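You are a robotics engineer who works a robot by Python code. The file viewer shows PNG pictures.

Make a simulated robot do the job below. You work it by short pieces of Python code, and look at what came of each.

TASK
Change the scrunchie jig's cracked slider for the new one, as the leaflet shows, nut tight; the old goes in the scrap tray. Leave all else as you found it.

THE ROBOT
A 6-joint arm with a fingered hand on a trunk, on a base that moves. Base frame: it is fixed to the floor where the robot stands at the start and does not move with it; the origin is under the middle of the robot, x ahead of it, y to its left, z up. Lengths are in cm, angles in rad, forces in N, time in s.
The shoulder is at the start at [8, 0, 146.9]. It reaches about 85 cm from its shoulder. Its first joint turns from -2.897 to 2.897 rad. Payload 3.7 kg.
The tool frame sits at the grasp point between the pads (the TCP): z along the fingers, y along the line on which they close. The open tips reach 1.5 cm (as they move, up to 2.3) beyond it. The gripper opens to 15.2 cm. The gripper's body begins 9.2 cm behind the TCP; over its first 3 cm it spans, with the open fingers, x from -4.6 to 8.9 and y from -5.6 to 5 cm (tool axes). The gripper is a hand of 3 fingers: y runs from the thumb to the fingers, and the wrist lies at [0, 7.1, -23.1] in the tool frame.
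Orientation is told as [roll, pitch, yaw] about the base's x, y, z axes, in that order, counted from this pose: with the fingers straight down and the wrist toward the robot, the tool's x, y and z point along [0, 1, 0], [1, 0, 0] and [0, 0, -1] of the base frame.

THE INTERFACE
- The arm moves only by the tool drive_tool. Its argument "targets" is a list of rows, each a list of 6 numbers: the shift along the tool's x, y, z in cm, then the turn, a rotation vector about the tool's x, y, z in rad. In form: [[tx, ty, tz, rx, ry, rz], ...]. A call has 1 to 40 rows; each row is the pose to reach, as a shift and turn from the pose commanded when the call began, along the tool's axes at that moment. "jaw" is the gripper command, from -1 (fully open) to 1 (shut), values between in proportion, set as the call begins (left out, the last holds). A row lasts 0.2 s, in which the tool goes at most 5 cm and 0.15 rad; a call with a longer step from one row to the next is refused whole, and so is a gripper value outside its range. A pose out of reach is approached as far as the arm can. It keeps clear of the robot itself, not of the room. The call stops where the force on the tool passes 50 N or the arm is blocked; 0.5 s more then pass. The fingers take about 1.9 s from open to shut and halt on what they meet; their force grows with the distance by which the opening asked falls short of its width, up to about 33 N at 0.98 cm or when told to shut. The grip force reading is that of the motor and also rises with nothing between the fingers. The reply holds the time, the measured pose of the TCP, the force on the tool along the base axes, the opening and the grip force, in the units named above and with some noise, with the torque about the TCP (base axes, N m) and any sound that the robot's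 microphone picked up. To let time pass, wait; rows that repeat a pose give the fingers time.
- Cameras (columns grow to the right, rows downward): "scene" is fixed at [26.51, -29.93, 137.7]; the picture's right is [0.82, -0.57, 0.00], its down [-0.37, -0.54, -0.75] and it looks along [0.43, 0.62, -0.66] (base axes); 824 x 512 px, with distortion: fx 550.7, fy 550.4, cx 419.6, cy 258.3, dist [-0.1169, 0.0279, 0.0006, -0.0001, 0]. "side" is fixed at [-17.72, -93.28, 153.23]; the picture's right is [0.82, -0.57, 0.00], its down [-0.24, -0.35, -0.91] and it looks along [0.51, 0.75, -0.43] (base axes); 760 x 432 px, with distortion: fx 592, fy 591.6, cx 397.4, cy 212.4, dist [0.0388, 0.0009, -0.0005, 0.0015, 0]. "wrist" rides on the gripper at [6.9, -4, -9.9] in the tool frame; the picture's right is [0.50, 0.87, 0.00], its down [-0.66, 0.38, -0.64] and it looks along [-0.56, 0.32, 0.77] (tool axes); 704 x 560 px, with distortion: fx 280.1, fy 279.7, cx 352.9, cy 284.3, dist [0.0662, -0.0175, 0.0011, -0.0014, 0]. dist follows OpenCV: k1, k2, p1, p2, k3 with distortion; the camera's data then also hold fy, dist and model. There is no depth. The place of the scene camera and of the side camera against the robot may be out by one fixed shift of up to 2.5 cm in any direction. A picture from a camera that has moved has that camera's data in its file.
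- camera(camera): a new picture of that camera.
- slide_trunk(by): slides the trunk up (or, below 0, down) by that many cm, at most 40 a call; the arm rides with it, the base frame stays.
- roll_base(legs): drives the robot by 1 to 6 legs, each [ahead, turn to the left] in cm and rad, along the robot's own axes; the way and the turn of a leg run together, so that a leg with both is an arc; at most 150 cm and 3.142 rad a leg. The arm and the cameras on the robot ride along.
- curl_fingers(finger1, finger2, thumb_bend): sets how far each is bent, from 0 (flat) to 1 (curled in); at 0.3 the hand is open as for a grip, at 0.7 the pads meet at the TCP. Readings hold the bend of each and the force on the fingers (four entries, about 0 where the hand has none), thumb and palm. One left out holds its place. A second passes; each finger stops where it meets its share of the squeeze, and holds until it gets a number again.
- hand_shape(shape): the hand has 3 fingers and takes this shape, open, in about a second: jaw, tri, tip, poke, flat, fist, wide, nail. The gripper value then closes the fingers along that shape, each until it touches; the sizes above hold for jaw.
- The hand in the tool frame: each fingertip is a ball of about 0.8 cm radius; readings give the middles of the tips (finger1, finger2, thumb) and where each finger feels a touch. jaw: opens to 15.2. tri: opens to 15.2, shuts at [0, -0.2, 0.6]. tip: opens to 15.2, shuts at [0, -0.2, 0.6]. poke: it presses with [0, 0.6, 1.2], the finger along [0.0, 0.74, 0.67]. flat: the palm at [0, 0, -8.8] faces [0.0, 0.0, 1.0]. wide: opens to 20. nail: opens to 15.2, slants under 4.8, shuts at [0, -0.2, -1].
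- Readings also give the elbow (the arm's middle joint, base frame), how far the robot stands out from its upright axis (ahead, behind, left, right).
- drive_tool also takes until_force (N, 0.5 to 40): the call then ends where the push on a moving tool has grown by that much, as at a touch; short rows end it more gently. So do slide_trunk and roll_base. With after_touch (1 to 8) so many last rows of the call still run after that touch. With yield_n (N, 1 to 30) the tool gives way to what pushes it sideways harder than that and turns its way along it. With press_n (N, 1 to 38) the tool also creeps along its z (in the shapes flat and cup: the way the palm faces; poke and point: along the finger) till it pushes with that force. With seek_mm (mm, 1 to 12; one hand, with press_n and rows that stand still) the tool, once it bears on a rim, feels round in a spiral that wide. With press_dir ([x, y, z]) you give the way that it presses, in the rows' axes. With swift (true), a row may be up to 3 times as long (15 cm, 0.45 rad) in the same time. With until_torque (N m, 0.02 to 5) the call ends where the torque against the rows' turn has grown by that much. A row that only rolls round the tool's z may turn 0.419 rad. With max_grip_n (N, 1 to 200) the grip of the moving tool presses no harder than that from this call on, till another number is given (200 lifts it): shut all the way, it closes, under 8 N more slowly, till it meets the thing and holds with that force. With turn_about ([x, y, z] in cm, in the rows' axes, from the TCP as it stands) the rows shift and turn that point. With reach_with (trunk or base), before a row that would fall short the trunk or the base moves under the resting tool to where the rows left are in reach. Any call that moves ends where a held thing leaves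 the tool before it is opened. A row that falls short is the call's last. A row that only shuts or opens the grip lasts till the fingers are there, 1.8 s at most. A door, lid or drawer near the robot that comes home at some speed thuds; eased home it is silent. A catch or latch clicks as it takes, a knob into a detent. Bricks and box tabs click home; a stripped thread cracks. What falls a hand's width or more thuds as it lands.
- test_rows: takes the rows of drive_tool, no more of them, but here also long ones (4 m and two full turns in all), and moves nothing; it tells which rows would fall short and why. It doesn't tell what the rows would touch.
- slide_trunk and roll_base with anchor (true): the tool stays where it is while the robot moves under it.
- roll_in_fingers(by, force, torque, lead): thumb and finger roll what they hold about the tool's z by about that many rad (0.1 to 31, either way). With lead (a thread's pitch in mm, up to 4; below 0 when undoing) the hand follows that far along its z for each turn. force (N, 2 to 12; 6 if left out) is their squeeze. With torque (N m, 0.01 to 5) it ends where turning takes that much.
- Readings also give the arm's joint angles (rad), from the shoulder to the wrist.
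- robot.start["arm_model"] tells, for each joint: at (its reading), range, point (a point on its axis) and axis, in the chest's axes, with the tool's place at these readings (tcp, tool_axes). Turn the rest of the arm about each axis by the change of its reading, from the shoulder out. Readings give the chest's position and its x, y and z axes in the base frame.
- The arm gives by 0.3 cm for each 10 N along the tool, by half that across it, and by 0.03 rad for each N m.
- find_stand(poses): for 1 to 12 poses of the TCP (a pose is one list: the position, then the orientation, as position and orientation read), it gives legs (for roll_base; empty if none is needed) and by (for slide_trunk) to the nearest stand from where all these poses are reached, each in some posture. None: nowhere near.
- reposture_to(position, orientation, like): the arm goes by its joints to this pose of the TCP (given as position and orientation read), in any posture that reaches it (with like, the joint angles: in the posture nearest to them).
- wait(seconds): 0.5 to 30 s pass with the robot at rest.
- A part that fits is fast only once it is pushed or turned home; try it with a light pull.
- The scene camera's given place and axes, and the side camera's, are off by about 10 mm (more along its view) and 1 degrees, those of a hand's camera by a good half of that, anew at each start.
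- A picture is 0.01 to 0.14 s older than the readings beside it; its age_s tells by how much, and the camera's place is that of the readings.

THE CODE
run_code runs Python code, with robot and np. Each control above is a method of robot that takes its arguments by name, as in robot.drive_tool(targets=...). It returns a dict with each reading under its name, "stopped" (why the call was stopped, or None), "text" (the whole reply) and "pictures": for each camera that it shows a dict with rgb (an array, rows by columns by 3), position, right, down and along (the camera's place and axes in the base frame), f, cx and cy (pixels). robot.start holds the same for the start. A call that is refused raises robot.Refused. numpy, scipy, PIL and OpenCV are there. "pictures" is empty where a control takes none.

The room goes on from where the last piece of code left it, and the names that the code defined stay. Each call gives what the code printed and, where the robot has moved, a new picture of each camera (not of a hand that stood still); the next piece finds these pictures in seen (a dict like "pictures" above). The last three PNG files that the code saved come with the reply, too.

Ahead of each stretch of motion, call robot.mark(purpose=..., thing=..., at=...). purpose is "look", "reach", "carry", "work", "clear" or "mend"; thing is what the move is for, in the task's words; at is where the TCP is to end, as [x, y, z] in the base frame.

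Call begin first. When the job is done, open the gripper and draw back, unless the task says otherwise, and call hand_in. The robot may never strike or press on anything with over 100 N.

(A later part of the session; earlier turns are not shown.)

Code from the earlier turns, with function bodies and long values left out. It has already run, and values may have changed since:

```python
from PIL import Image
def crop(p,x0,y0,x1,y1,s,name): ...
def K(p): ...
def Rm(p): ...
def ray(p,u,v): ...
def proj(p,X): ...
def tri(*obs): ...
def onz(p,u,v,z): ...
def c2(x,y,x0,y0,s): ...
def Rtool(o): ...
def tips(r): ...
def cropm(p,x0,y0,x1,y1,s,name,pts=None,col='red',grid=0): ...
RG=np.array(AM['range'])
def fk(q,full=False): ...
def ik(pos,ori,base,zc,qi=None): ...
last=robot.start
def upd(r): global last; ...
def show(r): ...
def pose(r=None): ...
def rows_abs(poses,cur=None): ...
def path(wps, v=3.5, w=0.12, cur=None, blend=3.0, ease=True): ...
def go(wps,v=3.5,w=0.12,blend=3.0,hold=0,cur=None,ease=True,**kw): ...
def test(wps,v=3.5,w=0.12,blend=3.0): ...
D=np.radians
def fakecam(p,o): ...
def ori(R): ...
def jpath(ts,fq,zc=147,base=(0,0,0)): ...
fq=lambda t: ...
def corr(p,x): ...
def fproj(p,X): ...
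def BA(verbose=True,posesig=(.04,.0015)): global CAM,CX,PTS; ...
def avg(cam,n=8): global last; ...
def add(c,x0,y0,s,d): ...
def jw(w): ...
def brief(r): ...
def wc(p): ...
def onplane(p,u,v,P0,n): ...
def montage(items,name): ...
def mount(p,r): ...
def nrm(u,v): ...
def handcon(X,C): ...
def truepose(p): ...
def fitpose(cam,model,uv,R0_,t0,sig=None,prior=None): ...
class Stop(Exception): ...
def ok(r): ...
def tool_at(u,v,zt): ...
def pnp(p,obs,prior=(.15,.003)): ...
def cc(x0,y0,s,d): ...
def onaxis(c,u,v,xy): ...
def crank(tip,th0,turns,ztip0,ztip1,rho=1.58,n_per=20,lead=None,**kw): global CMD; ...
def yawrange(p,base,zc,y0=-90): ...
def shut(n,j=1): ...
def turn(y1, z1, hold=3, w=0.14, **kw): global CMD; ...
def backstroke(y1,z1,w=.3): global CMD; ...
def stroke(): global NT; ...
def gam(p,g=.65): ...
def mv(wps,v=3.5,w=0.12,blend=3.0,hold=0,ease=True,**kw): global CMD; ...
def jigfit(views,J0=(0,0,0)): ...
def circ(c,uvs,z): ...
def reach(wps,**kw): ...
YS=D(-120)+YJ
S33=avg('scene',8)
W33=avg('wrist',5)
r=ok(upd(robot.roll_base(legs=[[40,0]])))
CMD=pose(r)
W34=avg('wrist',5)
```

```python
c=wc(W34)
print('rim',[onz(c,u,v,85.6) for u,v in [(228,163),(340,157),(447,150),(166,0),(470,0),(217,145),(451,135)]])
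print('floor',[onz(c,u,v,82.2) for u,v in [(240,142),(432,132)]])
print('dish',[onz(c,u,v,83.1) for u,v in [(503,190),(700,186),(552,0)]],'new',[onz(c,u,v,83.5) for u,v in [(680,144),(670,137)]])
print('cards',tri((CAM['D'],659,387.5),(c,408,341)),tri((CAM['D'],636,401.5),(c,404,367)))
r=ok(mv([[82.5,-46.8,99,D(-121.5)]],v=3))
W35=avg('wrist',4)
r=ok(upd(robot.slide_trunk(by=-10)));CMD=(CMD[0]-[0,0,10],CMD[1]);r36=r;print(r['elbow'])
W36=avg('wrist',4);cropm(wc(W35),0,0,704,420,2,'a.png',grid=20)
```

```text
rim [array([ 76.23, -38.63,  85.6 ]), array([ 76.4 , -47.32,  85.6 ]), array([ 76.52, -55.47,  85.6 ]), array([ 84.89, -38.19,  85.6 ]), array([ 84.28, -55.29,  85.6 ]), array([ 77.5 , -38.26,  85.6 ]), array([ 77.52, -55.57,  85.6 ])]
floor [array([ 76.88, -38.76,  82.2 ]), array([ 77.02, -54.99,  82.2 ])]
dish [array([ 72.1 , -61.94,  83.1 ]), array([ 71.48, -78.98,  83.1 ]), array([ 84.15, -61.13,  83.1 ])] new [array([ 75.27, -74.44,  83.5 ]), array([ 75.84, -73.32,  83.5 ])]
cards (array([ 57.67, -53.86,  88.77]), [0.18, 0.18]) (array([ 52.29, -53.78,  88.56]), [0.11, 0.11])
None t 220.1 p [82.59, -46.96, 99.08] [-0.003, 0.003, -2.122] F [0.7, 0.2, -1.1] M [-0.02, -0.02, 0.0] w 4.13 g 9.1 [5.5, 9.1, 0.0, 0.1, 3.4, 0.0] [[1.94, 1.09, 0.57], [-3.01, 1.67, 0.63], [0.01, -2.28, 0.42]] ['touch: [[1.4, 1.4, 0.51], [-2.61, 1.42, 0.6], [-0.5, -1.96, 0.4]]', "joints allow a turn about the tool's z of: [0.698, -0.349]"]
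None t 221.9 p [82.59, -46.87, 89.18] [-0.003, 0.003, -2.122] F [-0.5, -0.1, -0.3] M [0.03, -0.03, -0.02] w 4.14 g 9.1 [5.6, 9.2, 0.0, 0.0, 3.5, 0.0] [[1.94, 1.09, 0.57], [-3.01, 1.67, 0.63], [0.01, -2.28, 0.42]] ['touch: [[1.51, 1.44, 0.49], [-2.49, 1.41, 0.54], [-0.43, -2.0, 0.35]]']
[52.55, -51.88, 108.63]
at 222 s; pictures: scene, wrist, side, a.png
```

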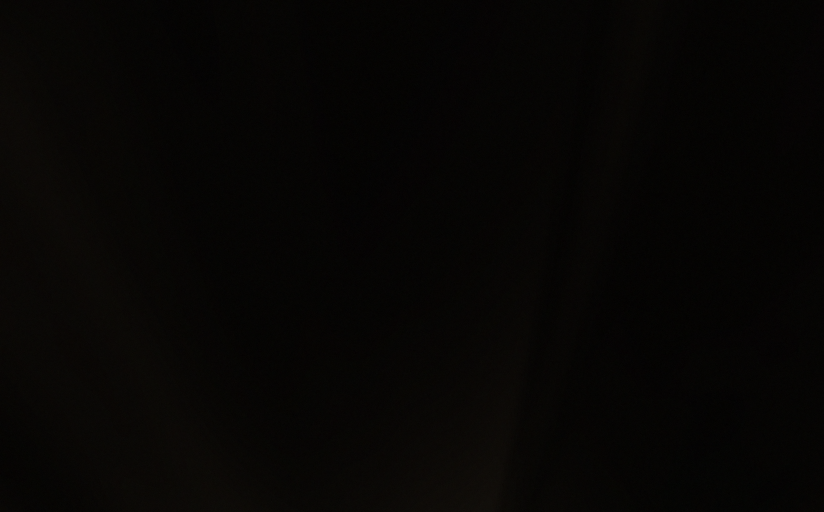

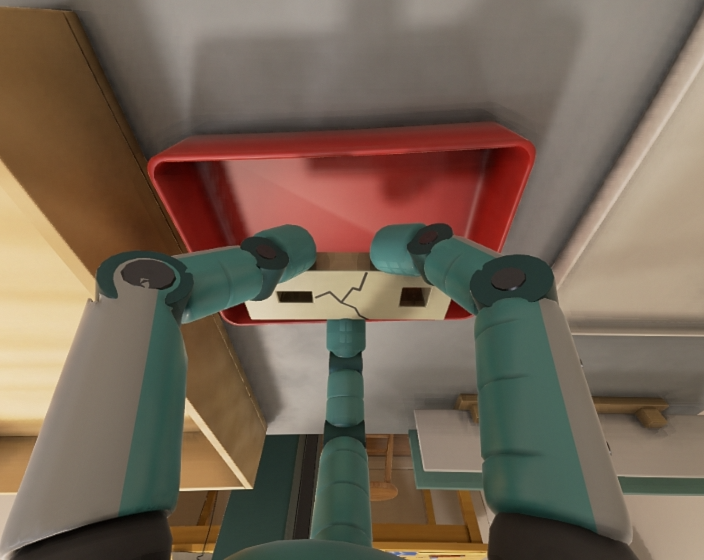

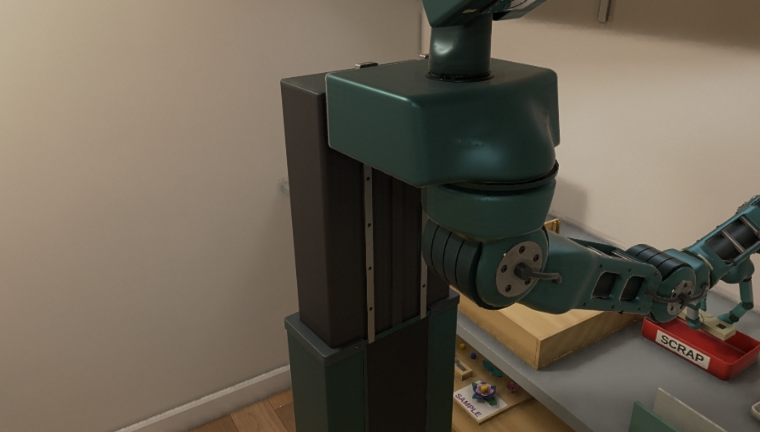

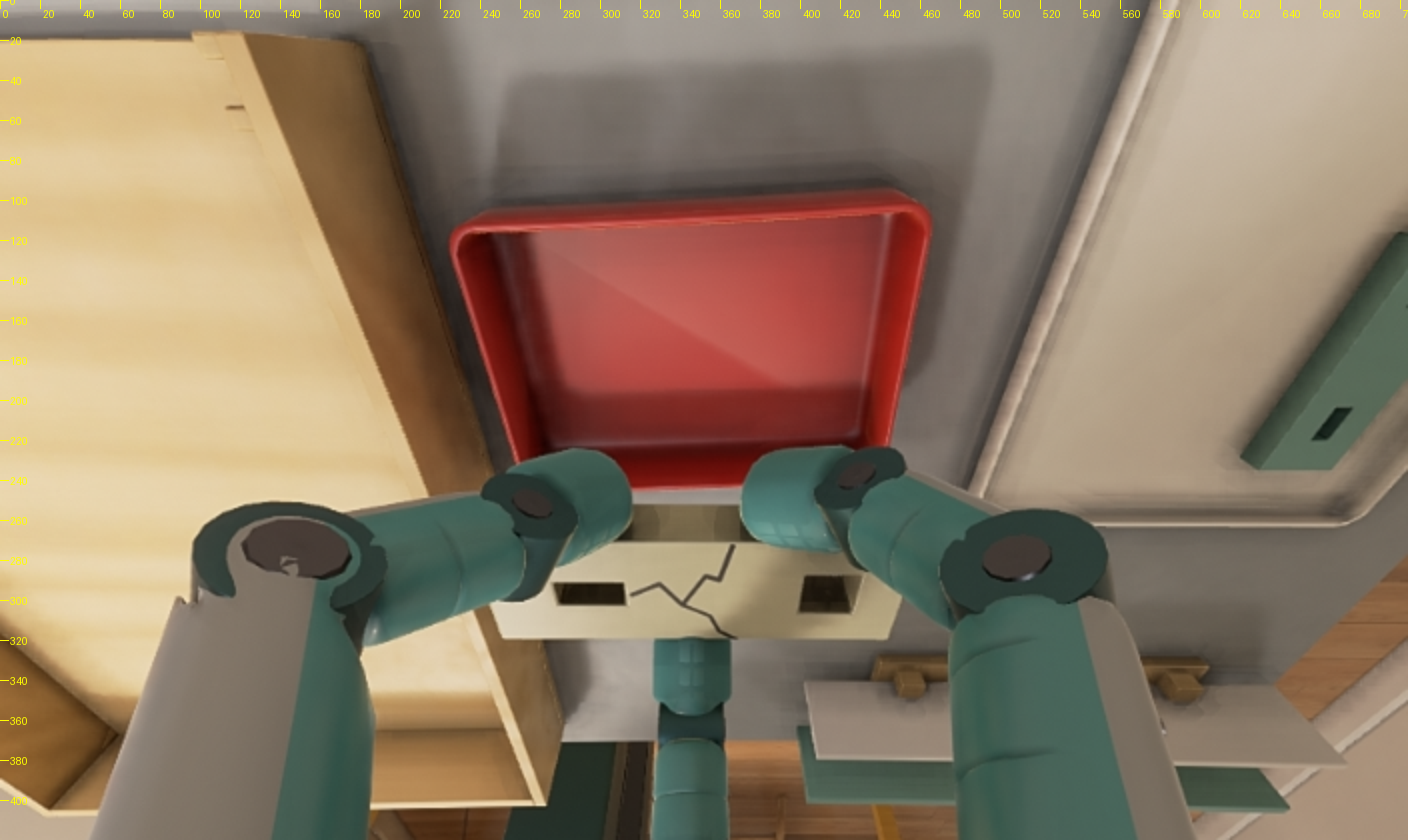

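```python
import inspect
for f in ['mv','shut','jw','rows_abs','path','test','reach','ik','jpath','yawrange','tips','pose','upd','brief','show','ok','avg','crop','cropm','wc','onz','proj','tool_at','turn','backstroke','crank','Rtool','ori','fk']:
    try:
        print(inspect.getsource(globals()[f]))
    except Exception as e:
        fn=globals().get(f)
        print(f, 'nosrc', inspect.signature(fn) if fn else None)
print(CMD)
```

```text
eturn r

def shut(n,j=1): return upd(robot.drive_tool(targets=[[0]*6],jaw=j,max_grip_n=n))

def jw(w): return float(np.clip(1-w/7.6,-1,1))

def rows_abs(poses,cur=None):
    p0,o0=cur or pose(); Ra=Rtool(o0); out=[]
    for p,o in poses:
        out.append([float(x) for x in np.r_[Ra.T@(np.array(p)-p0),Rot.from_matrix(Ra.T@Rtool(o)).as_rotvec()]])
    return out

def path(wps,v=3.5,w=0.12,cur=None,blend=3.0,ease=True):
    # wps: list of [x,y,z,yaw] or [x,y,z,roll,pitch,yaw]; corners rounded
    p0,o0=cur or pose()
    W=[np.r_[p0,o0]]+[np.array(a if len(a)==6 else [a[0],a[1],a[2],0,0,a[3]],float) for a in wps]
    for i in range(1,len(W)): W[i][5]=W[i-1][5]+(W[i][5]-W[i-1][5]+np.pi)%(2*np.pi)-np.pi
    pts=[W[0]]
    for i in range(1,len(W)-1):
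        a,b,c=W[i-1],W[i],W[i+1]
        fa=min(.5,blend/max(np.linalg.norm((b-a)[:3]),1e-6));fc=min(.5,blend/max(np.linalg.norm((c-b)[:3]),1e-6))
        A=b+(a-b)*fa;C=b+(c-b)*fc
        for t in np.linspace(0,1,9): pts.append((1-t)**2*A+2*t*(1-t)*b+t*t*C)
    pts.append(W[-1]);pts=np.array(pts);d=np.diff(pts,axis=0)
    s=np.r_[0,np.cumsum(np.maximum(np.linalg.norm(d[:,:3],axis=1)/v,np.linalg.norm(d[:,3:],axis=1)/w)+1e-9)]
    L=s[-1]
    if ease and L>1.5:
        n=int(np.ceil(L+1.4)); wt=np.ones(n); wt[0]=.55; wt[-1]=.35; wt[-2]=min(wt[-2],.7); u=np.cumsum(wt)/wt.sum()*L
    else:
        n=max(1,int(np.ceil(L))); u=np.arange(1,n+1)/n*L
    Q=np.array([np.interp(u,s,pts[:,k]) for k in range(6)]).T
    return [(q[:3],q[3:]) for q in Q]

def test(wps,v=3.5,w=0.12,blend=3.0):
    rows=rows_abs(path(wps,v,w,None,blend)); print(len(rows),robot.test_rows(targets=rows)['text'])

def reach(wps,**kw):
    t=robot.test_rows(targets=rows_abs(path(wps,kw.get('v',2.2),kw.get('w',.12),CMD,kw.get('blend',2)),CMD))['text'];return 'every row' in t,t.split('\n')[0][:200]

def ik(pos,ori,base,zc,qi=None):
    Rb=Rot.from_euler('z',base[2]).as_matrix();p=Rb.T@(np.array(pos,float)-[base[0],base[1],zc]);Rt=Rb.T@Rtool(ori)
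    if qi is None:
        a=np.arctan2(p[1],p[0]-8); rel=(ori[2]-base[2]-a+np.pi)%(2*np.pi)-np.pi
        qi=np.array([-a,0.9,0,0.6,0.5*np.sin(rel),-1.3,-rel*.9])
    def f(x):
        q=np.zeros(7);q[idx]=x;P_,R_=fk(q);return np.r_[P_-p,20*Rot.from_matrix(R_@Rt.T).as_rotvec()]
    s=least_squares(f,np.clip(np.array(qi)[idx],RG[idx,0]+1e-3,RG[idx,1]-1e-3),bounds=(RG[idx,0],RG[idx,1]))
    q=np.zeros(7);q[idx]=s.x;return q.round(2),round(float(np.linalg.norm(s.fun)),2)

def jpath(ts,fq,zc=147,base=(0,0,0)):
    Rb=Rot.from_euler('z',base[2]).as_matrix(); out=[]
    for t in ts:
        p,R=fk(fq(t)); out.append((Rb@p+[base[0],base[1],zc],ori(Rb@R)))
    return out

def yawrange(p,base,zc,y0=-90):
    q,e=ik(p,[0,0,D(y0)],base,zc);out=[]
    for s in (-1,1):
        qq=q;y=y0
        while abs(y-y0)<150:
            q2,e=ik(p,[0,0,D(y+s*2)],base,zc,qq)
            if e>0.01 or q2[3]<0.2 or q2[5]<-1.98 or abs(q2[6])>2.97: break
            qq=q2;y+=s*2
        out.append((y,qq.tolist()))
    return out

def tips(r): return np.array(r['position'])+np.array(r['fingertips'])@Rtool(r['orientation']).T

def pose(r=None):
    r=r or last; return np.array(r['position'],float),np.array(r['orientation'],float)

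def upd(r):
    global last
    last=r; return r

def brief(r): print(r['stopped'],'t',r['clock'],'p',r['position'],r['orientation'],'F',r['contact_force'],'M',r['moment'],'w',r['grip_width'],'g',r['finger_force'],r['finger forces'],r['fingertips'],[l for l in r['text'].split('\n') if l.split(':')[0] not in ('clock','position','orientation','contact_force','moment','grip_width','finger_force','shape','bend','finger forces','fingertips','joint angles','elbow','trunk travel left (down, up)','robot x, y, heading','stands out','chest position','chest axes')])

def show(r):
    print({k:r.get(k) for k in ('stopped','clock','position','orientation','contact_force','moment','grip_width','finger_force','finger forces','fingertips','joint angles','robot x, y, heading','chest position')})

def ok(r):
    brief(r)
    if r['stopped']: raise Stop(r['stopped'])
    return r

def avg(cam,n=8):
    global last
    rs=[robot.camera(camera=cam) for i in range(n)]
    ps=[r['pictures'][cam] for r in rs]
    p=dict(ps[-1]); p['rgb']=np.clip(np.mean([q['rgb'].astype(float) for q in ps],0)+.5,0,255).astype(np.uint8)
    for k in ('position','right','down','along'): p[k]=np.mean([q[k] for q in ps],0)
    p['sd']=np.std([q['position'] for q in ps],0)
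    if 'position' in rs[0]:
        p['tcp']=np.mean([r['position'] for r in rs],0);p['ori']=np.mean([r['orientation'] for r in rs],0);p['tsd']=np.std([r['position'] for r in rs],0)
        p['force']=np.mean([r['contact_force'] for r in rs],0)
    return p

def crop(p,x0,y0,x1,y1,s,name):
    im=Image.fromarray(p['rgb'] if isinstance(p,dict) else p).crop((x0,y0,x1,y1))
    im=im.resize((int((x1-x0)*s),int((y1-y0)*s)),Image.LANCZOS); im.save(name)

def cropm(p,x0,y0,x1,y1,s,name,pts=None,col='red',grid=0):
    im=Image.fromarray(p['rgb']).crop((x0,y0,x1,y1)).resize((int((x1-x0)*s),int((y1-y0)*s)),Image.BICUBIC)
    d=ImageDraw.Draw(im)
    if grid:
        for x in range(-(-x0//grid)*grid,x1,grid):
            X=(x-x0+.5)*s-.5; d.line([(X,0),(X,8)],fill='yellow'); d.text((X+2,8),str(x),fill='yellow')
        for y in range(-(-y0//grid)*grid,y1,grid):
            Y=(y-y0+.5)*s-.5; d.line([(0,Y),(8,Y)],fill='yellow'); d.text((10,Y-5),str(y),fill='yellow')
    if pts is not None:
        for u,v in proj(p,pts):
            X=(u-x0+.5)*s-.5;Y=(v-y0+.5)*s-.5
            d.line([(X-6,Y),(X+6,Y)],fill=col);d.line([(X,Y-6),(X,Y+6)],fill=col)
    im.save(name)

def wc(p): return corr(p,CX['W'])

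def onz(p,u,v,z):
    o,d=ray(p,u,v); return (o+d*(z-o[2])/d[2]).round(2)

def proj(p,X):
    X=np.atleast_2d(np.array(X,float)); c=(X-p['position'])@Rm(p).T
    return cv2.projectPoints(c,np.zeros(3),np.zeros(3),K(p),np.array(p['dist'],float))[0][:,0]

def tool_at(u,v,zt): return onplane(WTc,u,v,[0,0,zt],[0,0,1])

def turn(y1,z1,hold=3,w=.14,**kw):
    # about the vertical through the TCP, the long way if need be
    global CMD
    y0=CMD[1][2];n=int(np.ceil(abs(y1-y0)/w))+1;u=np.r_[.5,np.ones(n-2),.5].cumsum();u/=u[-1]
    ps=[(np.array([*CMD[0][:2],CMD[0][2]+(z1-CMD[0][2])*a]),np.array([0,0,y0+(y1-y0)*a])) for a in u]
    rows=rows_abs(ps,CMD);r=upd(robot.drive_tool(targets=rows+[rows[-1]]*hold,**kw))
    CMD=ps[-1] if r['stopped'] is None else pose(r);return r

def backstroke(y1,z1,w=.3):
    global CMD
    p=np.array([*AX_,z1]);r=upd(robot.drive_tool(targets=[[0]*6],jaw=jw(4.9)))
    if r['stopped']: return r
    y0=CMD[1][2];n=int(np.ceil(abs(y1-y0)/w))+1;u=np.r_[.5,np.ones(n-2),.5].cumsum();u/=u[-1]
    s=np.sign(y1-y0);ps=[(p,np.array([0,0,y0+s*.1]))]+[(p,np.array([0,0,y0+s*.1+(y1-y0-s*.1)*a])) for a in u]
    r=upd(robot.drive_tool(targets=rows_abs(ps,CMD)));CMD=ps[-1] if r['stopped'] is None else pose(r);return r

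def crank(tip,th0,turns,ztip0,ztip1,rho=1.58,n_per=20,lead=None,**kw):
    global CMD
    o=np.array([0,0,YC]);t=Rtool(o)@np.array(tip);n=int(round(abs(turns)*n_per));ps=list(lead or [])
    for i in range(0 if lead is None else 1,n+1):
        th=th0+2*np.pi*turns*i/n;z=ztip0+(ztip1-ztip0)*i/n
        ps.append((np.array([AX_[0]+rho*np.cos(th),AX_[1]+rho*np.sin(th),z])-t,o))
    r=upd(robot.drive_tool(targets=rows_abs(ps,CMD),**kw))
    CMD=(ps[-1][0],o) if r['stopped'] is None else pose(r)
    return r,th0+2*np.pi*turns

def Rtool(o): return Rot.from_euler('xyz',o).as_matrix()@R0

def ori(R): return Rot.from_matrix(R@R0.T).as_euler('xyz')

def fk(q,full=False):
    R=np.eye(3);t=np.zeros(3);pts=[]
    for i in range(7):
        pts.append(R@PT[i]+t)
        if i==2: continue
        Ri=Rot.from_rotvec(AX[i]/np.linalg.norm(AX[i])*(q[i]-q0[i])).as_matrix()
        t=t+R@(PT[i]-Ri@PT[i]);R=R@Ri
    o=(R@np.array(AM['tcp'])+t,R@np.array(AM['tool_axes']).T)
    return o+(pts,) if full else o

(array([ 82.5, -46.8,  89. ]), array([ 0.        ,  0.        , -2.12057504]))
at 222 s; pictures: none, as the robot has not moved
```

```python
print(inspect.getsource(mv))
W37=wc(avg('wrist',6)); Image.fromarray(W37['rgb']).resize((1408,1120),Image.BICUBIC).save('w37.png')
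print(W37['tcp'],W37['ori'],W37['force'])
S37=avg('side',4); Image.fromarray(S37['rgb']).resize((1520,864),Image.BICUBIC).save('s37.png')
r=robot.camera(camera='wrist'); show(r)
```

```text
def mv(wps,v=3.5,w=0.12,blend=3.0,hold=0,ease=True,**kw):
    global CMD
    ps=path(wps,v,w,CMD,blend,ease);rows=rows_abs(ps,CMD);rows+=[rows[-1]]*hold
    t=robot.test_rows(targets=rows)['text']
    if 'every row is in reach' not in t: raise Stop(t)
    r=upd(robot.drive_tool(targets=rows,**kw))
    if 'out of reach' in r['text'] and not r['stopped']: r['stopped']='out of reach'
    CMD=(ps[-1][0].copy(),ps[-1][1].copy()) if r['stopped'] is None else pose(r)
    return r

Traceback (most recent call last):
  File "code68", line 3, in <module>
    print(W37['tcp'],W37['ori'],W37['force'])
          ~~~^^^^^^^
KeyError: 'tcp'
at 222 s; pictures: w37.png
```

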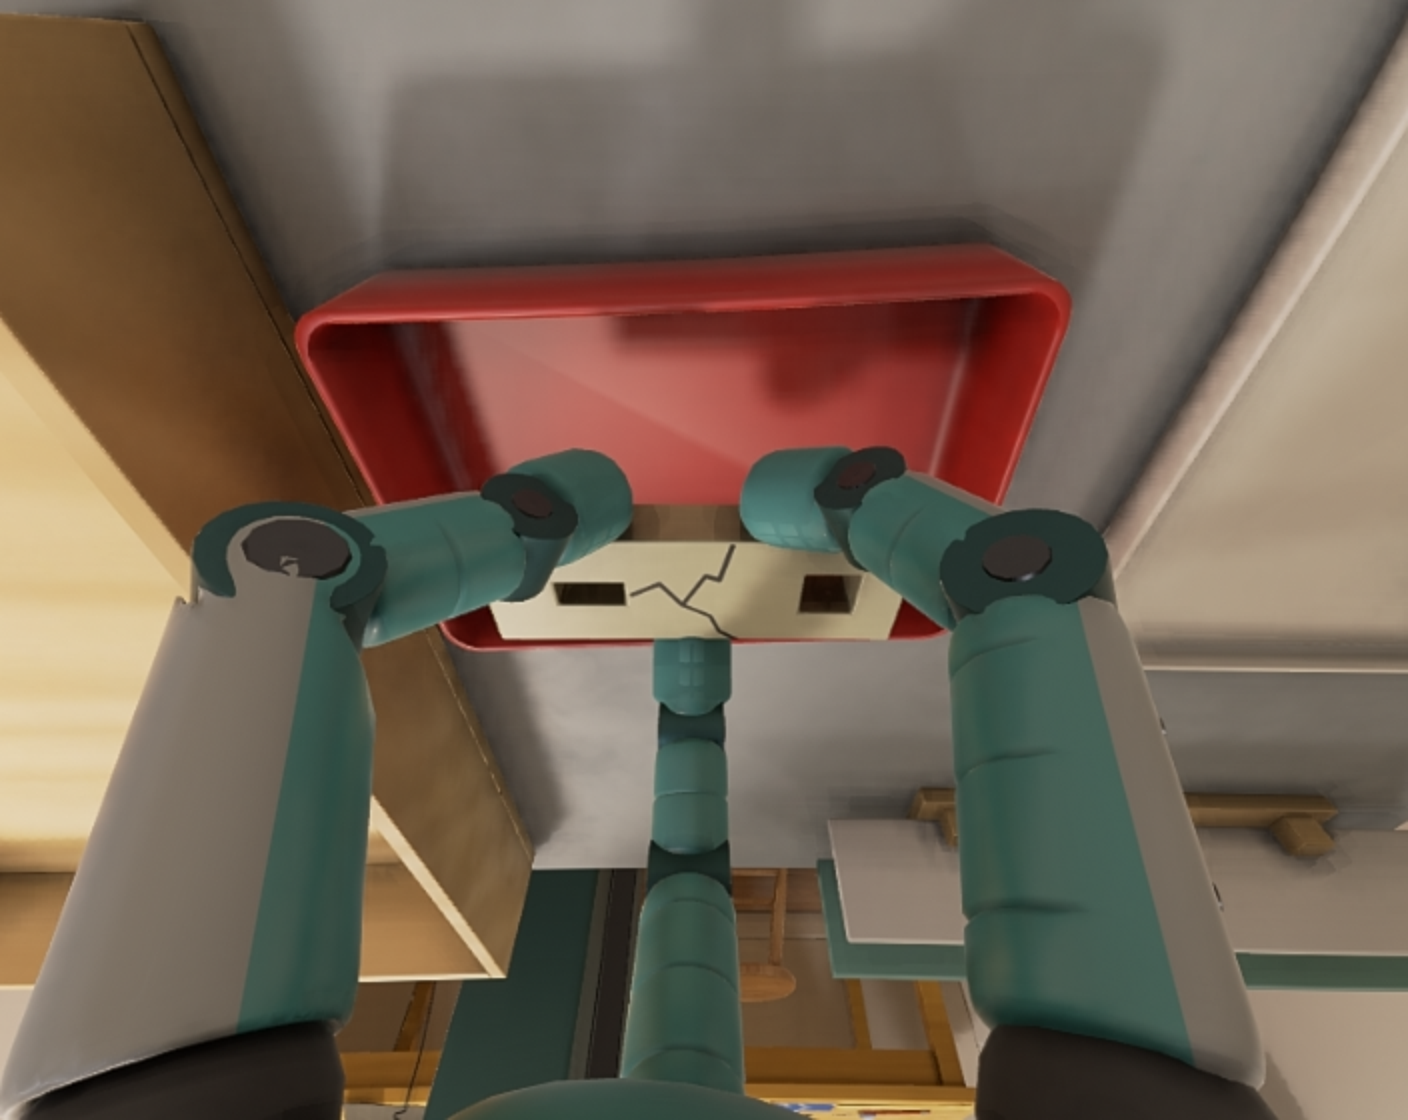

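```python
for u,v in [(190,157),(350,151),(500,143),(152,175),(532,152),(245,323),(450,318),(200,255),(500,250)]:
    print((u,v),onz(W37,u,v,85.6))
for u,v in [(200,136),(490,123)]: print('bottom',onz(W37,u,v,82.0))
for u,v in [(248,317),(445,318),(316,272),(370,272)]: print('slider',tool_at(u,v,0.25), onz(W37,u,v,89.18-.25))
print(tips(last)); brief(last)
```

```text
(190, 157) [ 86.96 -40.2   85.6 ]
(350, 151) [ 87.12 -47.15  85.6 ]
(500, 143) [ 87.21 -53.51  85.6 ]
(152, 175) [ 86.21 -38.22  85.6 ]
(532, 152) [ 86.79 -54.98  85.6 ]
(245, 323) [ 76.24 -39.6   85.6 ]
(450, 318) [ 76.38 -53.6   85.6 ]
(200, 255) [ 81.88 -38.67  85.6 ]
(500, 250) [ 81.8  -55.23  85.6 ]
bottom [ 86.99 -39.19  82.  ]
bottom [ 87.24 -54.38  82.  ]
slider [-4.55466411 -3.02101898  0.25      ] [ 80.32 -41.83  88.93]
slider [0.35346837 5.65694378 0.25      ] [ 79.98 -51.77  88.93]
slider [-0.25020316 -1.31008358  0.25      ] [ 83.09 -45.54  88.93]
slider [0.94759434 0.7598863  0.25      ] [ 83.03 -47.93  88.93]
[[ 83.67127173 -48.81219263  88.60091517]
 [ 79.15057706 -46.71371197  88.55402562]
 [ 83.79216574 -44.93119246  88.76681377]]
None t 221.9 p [82.59, -46.87, 89.18] [-0.003, 0.003, -2.122] F [-0.5, -0.1, -0.3] M [0.03, -0.03, -0.02] w 4.14 g 9.1 [5.6, 9.2, 0.0, 0.0, 3.5, 0.0] [[1.94, 1.09, 0.57], [-3.01, 1.67, 0.63], [0.01, -2.28, 0.42]] ['touch: [[1.51, 1.44, 0.49], [-2.49, 1.41, 0.54], [-0.43, -2.0, 0.35]]']
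at 222 s; pictures: none, as the robot has not moved
```

```python
robot.mark(purpose='carry',thing='cracked slider',at=[83.1,-46.8,83.9])
r=mv([[83.1,-46.8,87.0,D(-121.5)],[83.1,-46.8,83.8,D(-121.5)]],v=0.6,until_force=2.5); brief(r)
W38=wc(avg('wrist',3)); Image.fromarray(W38['rgb']).resize((1408,1120),Image.BICUBIC).save('w38.png')
```

```text
None t 224.5 p [83.21, -46.99, 84.02] [-0.005, 0.003, -2.122] F [-0.1, -0.7, 2.1] M [-0.02, 0.08, 0.0] w 4.18 g 9.5 [6.1, 11.2, 0.0, 0.0, 3.6, 0.0] [[1.86, 1.01, 0.41], [-3.01, 1.67, 0.63], [0.01, -2.28, 0.42]] ['touch: [[1.43, 1.47, 0.51], [-2.55, 1.56, 0.75], [-0.55, -1.99, 0.41]]', "joints allow a turn about the tool's z of: [0.698, 0.0]"]
at 225 s; pictures: scene, wrist, side, w38.png
```

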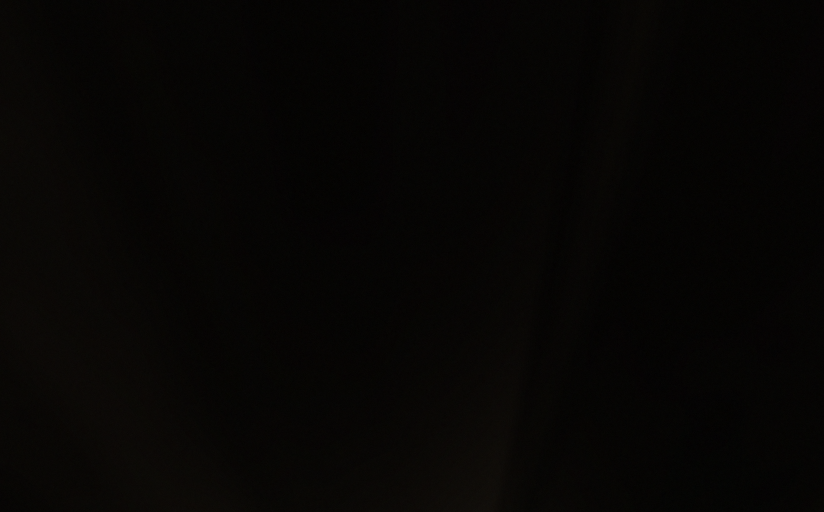

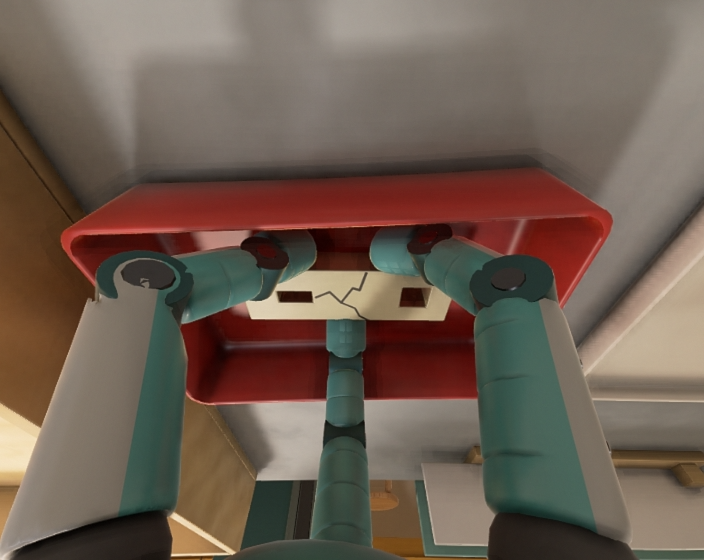

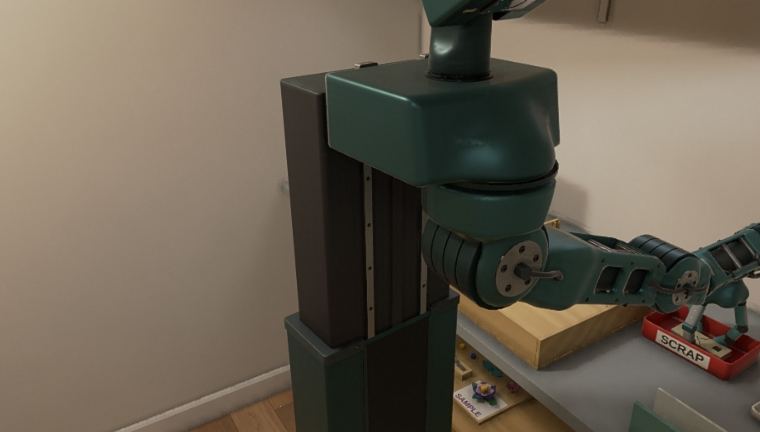

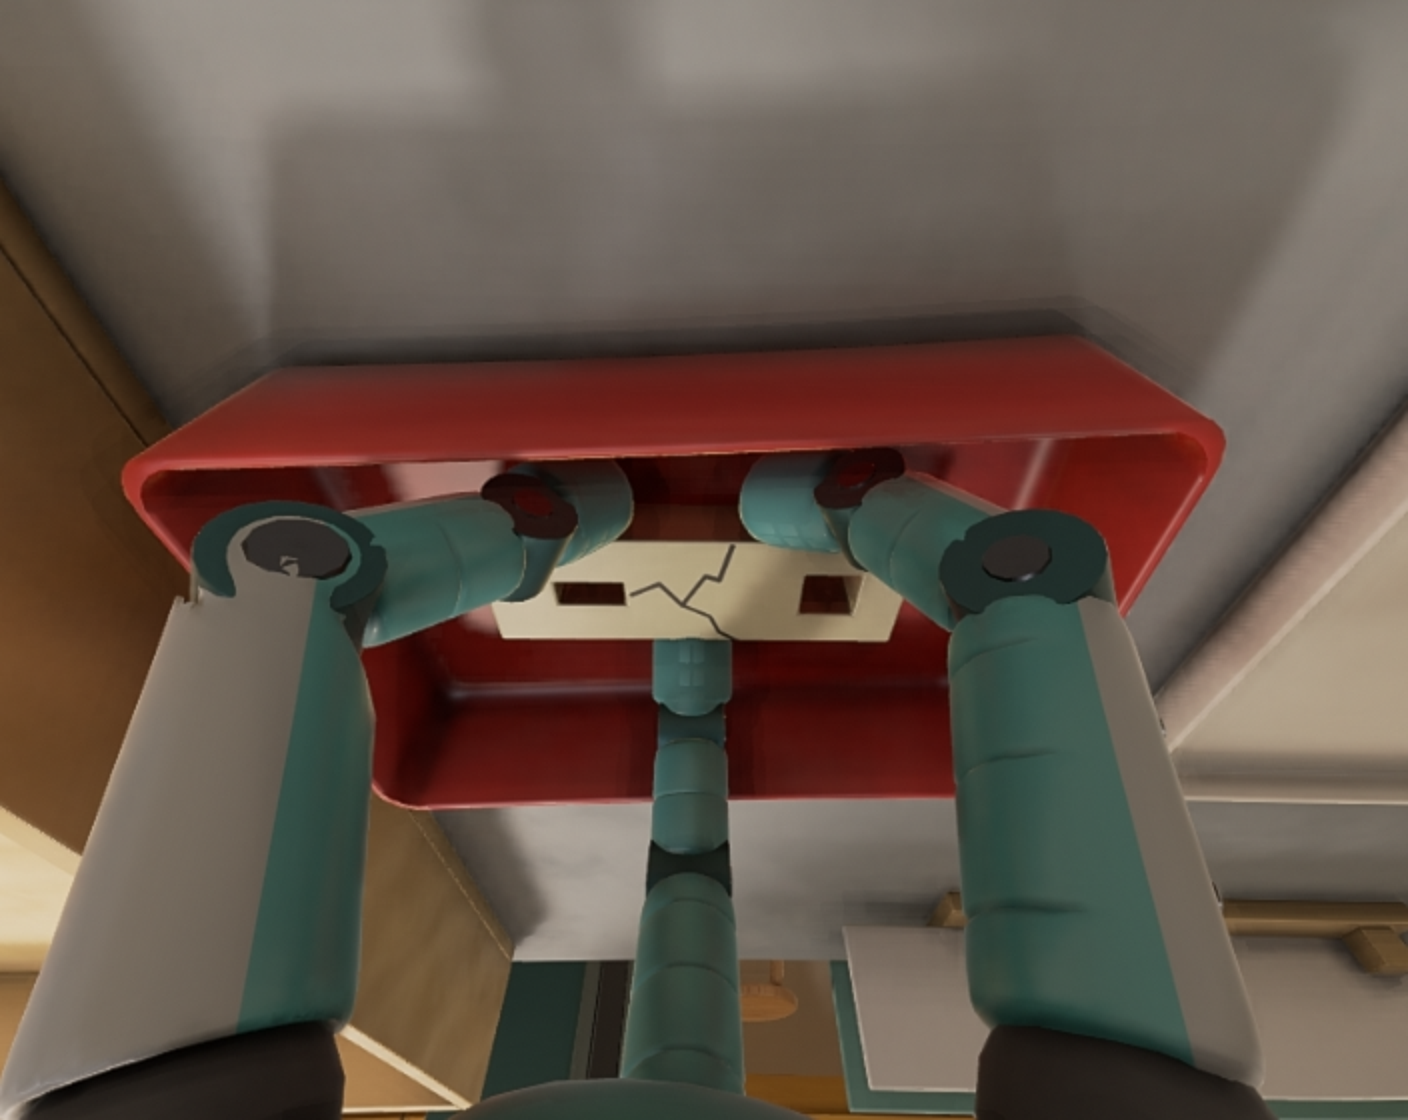

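```python
print(last['text'])
B=(21.04,-42.68,-1.497)
for d in (0,10,20):
    b=(B[0]+d*np.cos(B[2]),B[1]+d*np.sin(B[2]),B[2])
    for zc in (118,123,128,133):
        print(d,zc,[y for y,q in yawrange([79.6,-77.1,84],b,zc,-110)],ik([79.6,-77.1,84],[0,0,D(-90)],b,zc),ik([79.6,-77.1,97],[0,0,D(-90)],b,zc)[1])
print(RG)
for u,v in [(160,431),(200,414),(288,380)]: print(onz(CAM['D'],u,v,0))
```

```text
clock: 224.5
position: [83.21, -46.99, 84.02]
orientation: [-0.005, 0.003, -2.122]
contact_force: [-0.1, -0.7, 2.1]
moment: [-0.02, 0.08, 0.0]
grip_width: 4.18
finger_force: 9.5
shape: jaw
bend: [0.63, 0.56, 0.6]
finger forces: [6.1, 11.2, 0.0, 0.0, 3.6, 0.0]
fingertips: [[1.86, 1.01, 0.41], [-3.01, 1.67, 0.63], [0.01, -2.28, 0.42]]
touch: [[1.43, 1.47, 0.51], [-2.55, 1.56, 0.75], [-0.55, -1.99, 0.41]]
joint angles: [-1.459, 1.08, 0.0, 0.503, 0.634, -1.26, 1.986]
elbow: [53.48, -52.02, 110.31]
joints allow a turn about the tool's z of: [0.698, 0.0]
trunk travel left (down, up): [-59.2, 24.8]
robot x, y, heading: [21.04, -42.68, -1.497]
stands out: [26.8, 26.8, 72.7, 30.4]
chest position: [21.04, -42.8, 123.24]
chest axes: [[0.0725, -0.9974, 0.0], [0.9974, 0.0725, 0.0001], [-0.0001, 0.0, 1.0]]
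0 118 [-110, -110] (array([-0.97,  1.3 ,  0.  ,  0.24,  0.6 , -1.71,  1.07]), 4.57) 4.02
0 123 [-110, -110] (array([-0.98,  1.22,  0.  ,  0.24,  0.59, -1.62,  1.02]), 5.24) 4.03
0 128 [-110, -110] (array([-0.98,  1.14,  0.  ,  0.24,  0.59, -1.52,  0.97]), 6.17) 4.29
0 133 [-110, -110] (array([-0.98,  1.07,  0.  ,  0.24,  0.59, -1.42,  0.92]), 7.38) 4.81
10 118 [-186, -108] (array([-1.11,  1.29,  0.  ,  0.24,  0.65, -1.73,  1.22]), 1.36) 0.77
10 123 [-110, -110] (array([-1.11,  1.21,  0.  ,  0.24,  0.64, -1.65,  1.16]), 2.06) 0.79
10 128 [-110, -110] (array([-1.11,  1.13,  0.  ,  0.24,  0.63, -1.55,  1.1 ]), 3.01) 1.07
10 133 [-110, -110] (array([-1.11,  1.05,  0.  ,  0.24,  0.64, -1.44,  1.04]), 4.24) 1.61
20 118 [-176, -76] (array([-1.26,  1.08,  0.  ,  0.7 ,  0.72, -1.88,  1.53]), 0.0) 1.24
20 123 [-176, -86] (array([-1.26,  1.09,  0.  ,  0.48,  0.68, -1.73,  1.39]), 0.0) 0.43
20 128 [-178, -100] (array([-1.26,  1.12,  0.  ,  0.24,  0.67, -1.53,  1.24]), 0.69) 0.0
20 133 [-110, -110] (array([-1.26,  1.04,  0.  ,  0.24,  0.68, -1.42,  1.18]), 1.94) 0.0
[[-2.86234  2.86234]
 [-1.15192  2.16421]
 [ 0.       0.     ]
 [ 0.03491  2.56563]
 [-2.86234  2.86234]
 [-2.00713  0.95993]
 [-3.00197  3.00197]]
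[ 2.46 81.21  0.  ]
[16.05 81.43  0.  ]
[49.11 80.28  0.  ]
at 225 s; pictures: none, as the robot has not moved
```

```python
for d in (24,28,32):
    b=(B[0]+d*np.cos(B[2]),B[1]+d*np.sin(B[2]),B[2])
    for zc in (123,128,133):
        print(d,zc,[y for y,q in yawrange([79.6,-77.1,84],b,zc,-110)],[y for y,q in yawrange([79.6,-77.1,92],b,zc,-110)],[y for y,q in yawrange([79.6,-77.1,98],b,zc,-110)],ik([79.6,-77.1,84],[0,0,D(-90)],b,zc))
print('stand B')
for d in (28,34,40):
    b=(17.95-d*np.cos(B[2]),-2.91-d*np.sin(B[2]),B[2]);print(np.round(b,1))
    for zc in (123,128,133,138):
        print(d,zc,[y for y,q in yawrange([65.2,8.6,86.3],b,zc,-130)],[y for y,q in yawrange([65.2,8.6,97],b,zc,-130)],[y for y,q in yawrange([56.9,8.7,83.6],b,zc,-130)],ik([65.1,5.5,89],[0,0,D(-182)],b,zc))
Image.fromarray(gam(W35['rgb']) if False else W35['rgb']).resize((1408,1120),Image.BICUBIC).save('w35.png')
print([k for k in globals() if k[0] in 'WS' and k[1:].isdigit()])
```

```text
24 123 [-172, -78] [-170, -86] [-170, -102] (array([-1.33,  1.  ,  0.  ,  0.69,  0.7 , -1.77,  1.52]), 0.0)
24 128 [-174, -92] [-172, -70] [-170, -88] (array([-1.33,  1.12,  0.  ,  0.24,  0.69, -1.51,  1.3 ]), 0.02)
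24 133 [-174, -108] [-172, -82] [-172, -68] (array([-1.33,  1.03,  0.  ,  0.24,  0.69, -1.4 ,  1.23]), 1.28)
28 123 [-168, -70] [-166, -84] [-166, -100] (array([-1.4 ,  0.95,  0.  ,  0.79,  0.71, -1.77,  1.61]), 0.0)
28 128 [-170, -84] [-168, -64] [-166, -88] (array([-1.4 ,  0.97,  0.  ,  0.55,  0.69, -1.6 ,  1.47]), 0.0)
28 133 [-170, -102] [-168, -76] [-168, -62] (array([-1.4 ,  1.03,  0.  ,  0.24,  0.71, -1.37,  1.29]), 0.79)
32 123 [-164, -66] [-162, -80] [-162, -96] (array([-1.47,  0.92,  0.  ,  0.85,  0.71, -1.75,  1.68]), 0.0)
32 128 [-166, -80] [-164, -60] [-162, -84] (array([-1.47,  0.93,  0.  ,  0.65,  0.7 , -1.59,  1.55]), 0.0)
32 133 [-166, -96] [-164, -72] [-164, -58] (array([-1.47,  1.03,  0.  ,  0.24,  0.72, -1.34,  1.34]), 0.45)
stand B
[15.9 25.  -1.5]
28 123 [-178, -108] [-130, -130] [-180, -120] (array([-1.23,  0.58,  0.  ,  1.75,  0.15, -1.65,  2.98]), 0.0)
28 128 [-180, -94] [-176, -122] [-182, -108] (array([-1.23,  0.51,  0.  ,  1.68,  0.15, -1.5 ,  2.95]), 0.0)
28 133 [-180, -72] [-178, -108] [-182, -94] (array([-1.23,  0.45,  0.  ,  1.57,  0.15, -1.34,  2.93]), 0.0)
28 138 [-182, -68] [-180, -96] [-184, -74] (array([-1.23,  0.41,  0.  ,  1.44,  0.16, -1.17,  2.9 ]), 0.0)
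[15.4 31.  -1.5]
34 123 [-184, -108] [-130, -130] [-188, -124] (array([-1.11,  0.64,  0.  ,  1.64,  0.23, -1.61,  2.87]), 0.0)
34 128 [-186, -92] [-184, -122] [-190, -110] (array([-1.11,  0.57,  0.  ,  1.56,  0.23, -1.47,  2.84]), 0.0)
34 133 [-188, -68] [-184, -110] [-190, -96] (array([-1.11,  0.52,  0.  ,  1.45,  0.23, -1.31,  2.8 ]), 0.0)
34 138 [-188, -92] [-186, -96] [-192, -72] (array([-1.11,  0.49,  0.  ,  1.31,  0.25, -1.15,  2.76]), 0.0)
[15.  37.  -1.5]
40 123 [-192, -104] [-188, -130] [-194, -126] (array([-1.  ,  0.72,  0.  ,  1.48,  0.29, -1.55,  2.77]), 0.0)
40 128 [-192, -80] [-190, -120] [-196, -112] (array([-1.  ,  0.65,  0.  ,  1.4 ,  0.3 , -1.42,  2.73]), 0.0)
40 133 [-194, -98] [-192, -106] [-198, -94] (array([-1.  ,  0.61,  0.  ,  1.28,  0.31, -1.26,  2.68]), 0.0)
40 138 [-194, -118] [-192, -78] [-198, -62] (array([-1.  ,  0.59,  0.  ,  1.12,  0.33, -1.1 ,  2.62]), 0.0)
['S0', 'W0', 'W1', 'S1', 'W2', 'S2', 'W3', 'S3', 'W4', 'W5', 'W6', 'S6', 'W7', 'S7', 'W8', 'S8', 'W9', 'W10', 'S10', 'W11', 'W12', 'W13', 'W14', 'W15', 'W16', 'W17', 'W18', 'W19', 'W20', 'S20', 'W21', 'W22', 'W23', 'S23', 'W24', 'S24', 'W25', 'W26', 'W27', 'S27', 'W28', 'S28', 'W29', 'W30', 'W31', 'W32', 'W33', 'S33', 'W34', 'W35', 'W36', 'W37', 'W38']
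at 225 s; pictures: w35.png
```

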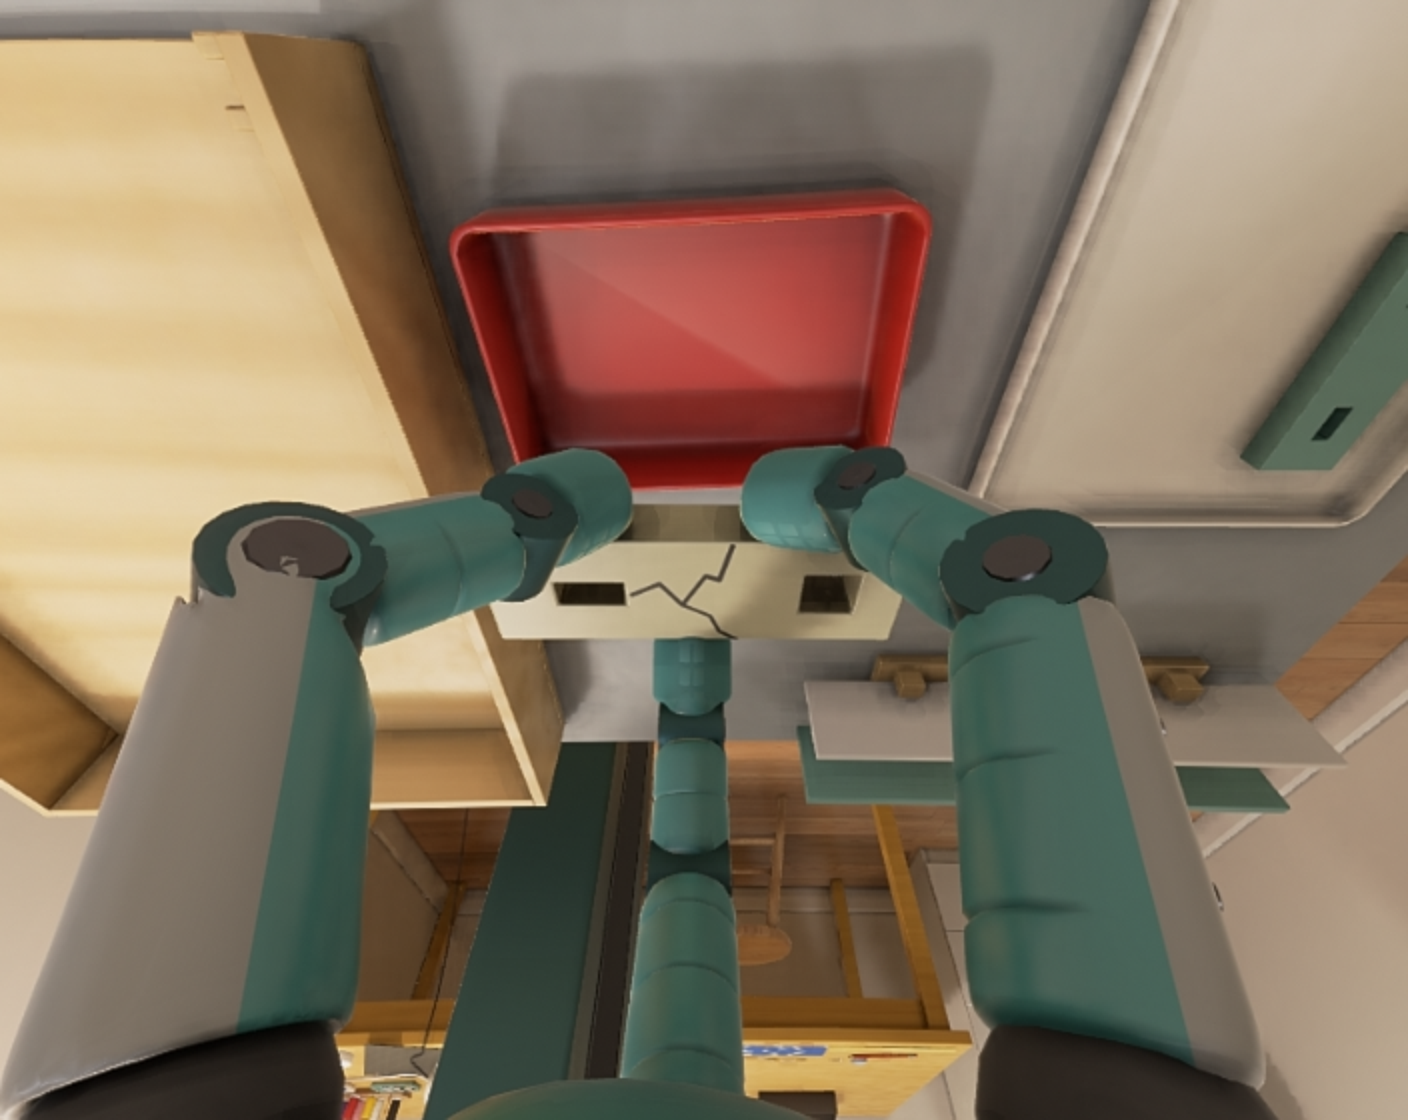

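```python
print(robot.start['text'][:900])
for u,v in [(640,378),(690,335),(600,408)]: print('wall',onz(W35,u,v,0))
for u,v in [(283,371),(395,370),(640,341),(700,283)]: print('table',onz(W35,u,v,82))
for u,v in [(390,398),(420,440),(455,430)]: print('stool',onz(W35,u,v,0))
Image.fromarray(robot.start['pictures']['side']['rgb']).resize((1520,864),Image.BICUBIC).save('s0.png')
```

```text
clock: 0.0
position: [32.67, 4.22, 79.79]
orientation: [-0.001, 0.0, 0.001]
contact_force: [-0.7, -1.2, 0.6]
moment: [-0.02, 0.02, -0.02]
grip_width: 15.19
finger_force: 0.1
shape: jaw
bend: [0.3, 0.3, 0.3]
finger forces: [0.0, 0.0, 0.0, 0.1, 0.1, 0.1]
fingertips: [[7.32, 4.17, 0.62], [-7.36, 4.18, 0.58], [0.01, -8.51, 0.57]]
joint angles: [-0.134, 0.127, 0.0, 1.161, 0.094, -1.981, 0.14]
elbow: [15.65, 0.74, 113.49]
trunk travel left (down, up): [-83.0, 1.0]
robot x, y, heading: [0.14, -0.06, 0.004]
stands out: [45.1, 26.8, 30.4, 30.4]
chest position: [-0.01, 0.07, 146.96]
chest axes: [[1.0, 0.0, 0.0], [0.0, 1.0, 0.0], [0.0, 0.0, 1.0]]
wall [ -85.57 -231.02    0.  ]
wall [ -42.08 -231.92    0.  ]
wall [-126.25 -226.51   -0.  ]
table [ 49.24 -34.09  82.  ]
table [ 49.04 -52.89  82.  ]
table [ 56.46 -87.11  82.  ]
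table [ 67.26 -87.43  82.  ]
stool [-113.88  -69.3     0.  ]
stool [-188.14 -100.64    0.  ]
stool [-167.36 -128.13   -0.  ]
at 225 s; pictures: s0.png
```

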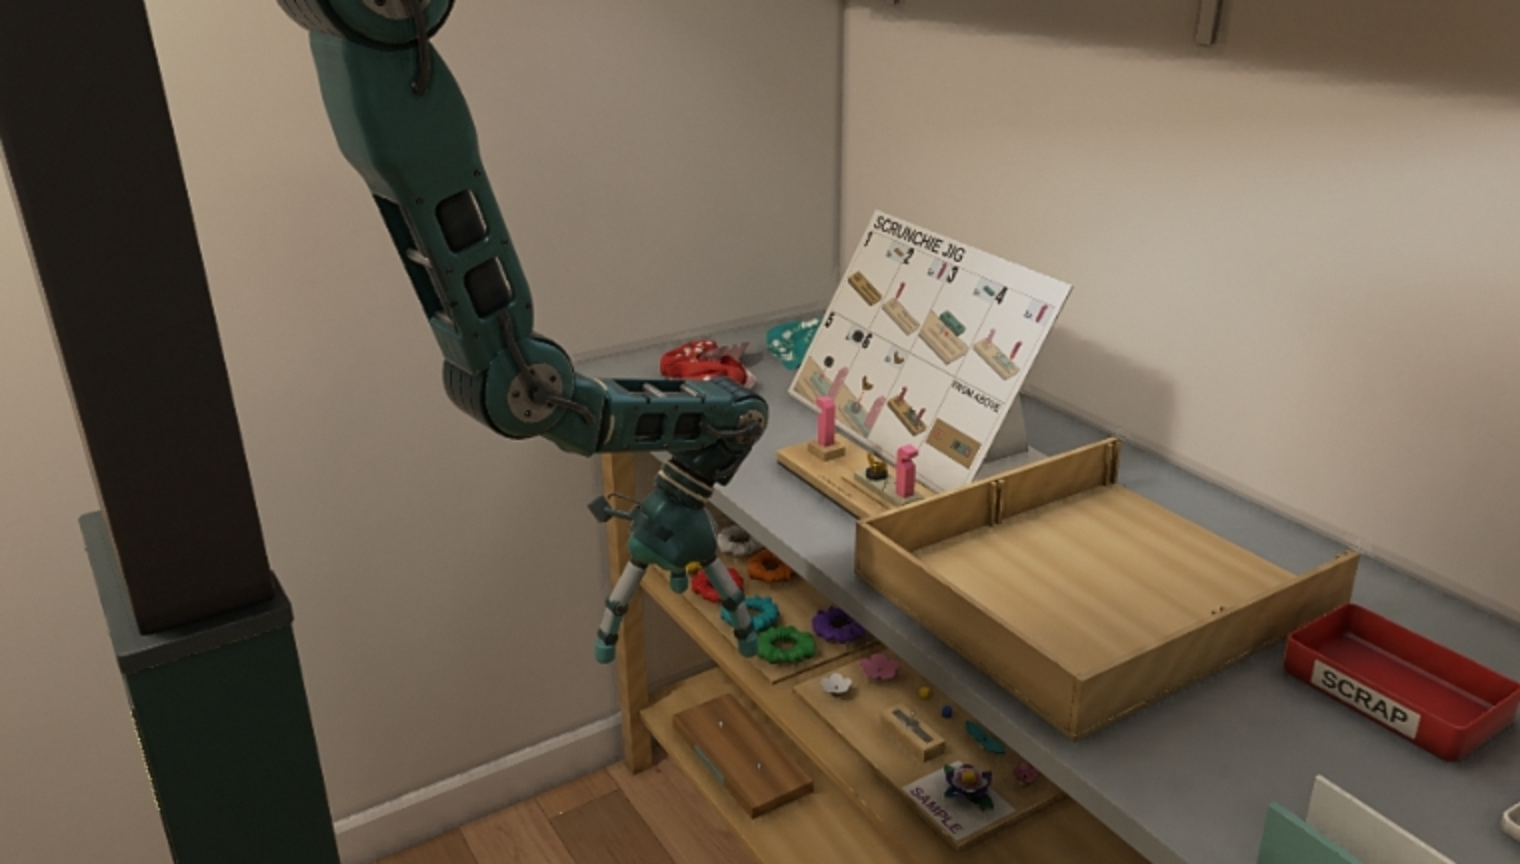

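```python
robot.mark(purpose='clear',thing='cracked slider',at=[83.1,-46.8,88.5])
ok(upd(robot.drive_tool(targets=[[0]*6],jaw=jw(5.3))))
r=ok(upd(robot.slide_trunk(by=4.5)))
CMD=(CMD[0]+[0,0,4.5],CMD[1])
W39=wc(avg('wrist',3)); Image.fromarray(W39['rgb']).save('w39.png')
print(r['chest position'])
print(reach([[82.3,-46.8,91,D(-118)],[79.2,-46.6,92.5,D(-86)]]))
```

```text
None t 225.7 p [83.21, -46.97, 84.0] [-0.001, 0.003, -2.122] F [-0.7, -0.8, 3.4] M [-0.03, -0.03, 0.02] w 5.44 g 0.1 [1.6, 0.9, 0.1, 0.1, 0.1, 0.1] [[3.03, 1.81, 0.62], [-3.01, 1.67, 0.63], [-0.01, -3.45, 0.63]] ['mean force: [-0.43, -0.1, 1.96]', 'touch: [[2.99, 1.86, 1.61], [-2.92, 1.78, 1.53], -]', "joints allow a turn about the tool's z of: [0.698, 0.0]"]
None t 226.8 p [83.17, -46.99, 88.39] [-0.003, 0.003, -2.122] F [-0.3, 0.1, -0.9] M [-0.01, 0.02, 0.01] w 5.32 g 0.0 [0.0, 0.0, 0.0, 0.0, 0.1, 0.0] [[3.01, 1.78, 0.64], [-3.01, 1.67, 0.63], [-0.01, -3.45, 0.63]] []
[21.16, -42.74, 127.43]
(True, 'every row is in reach')
at 227 s; pictures: scene, wrist, side, w39.png
```

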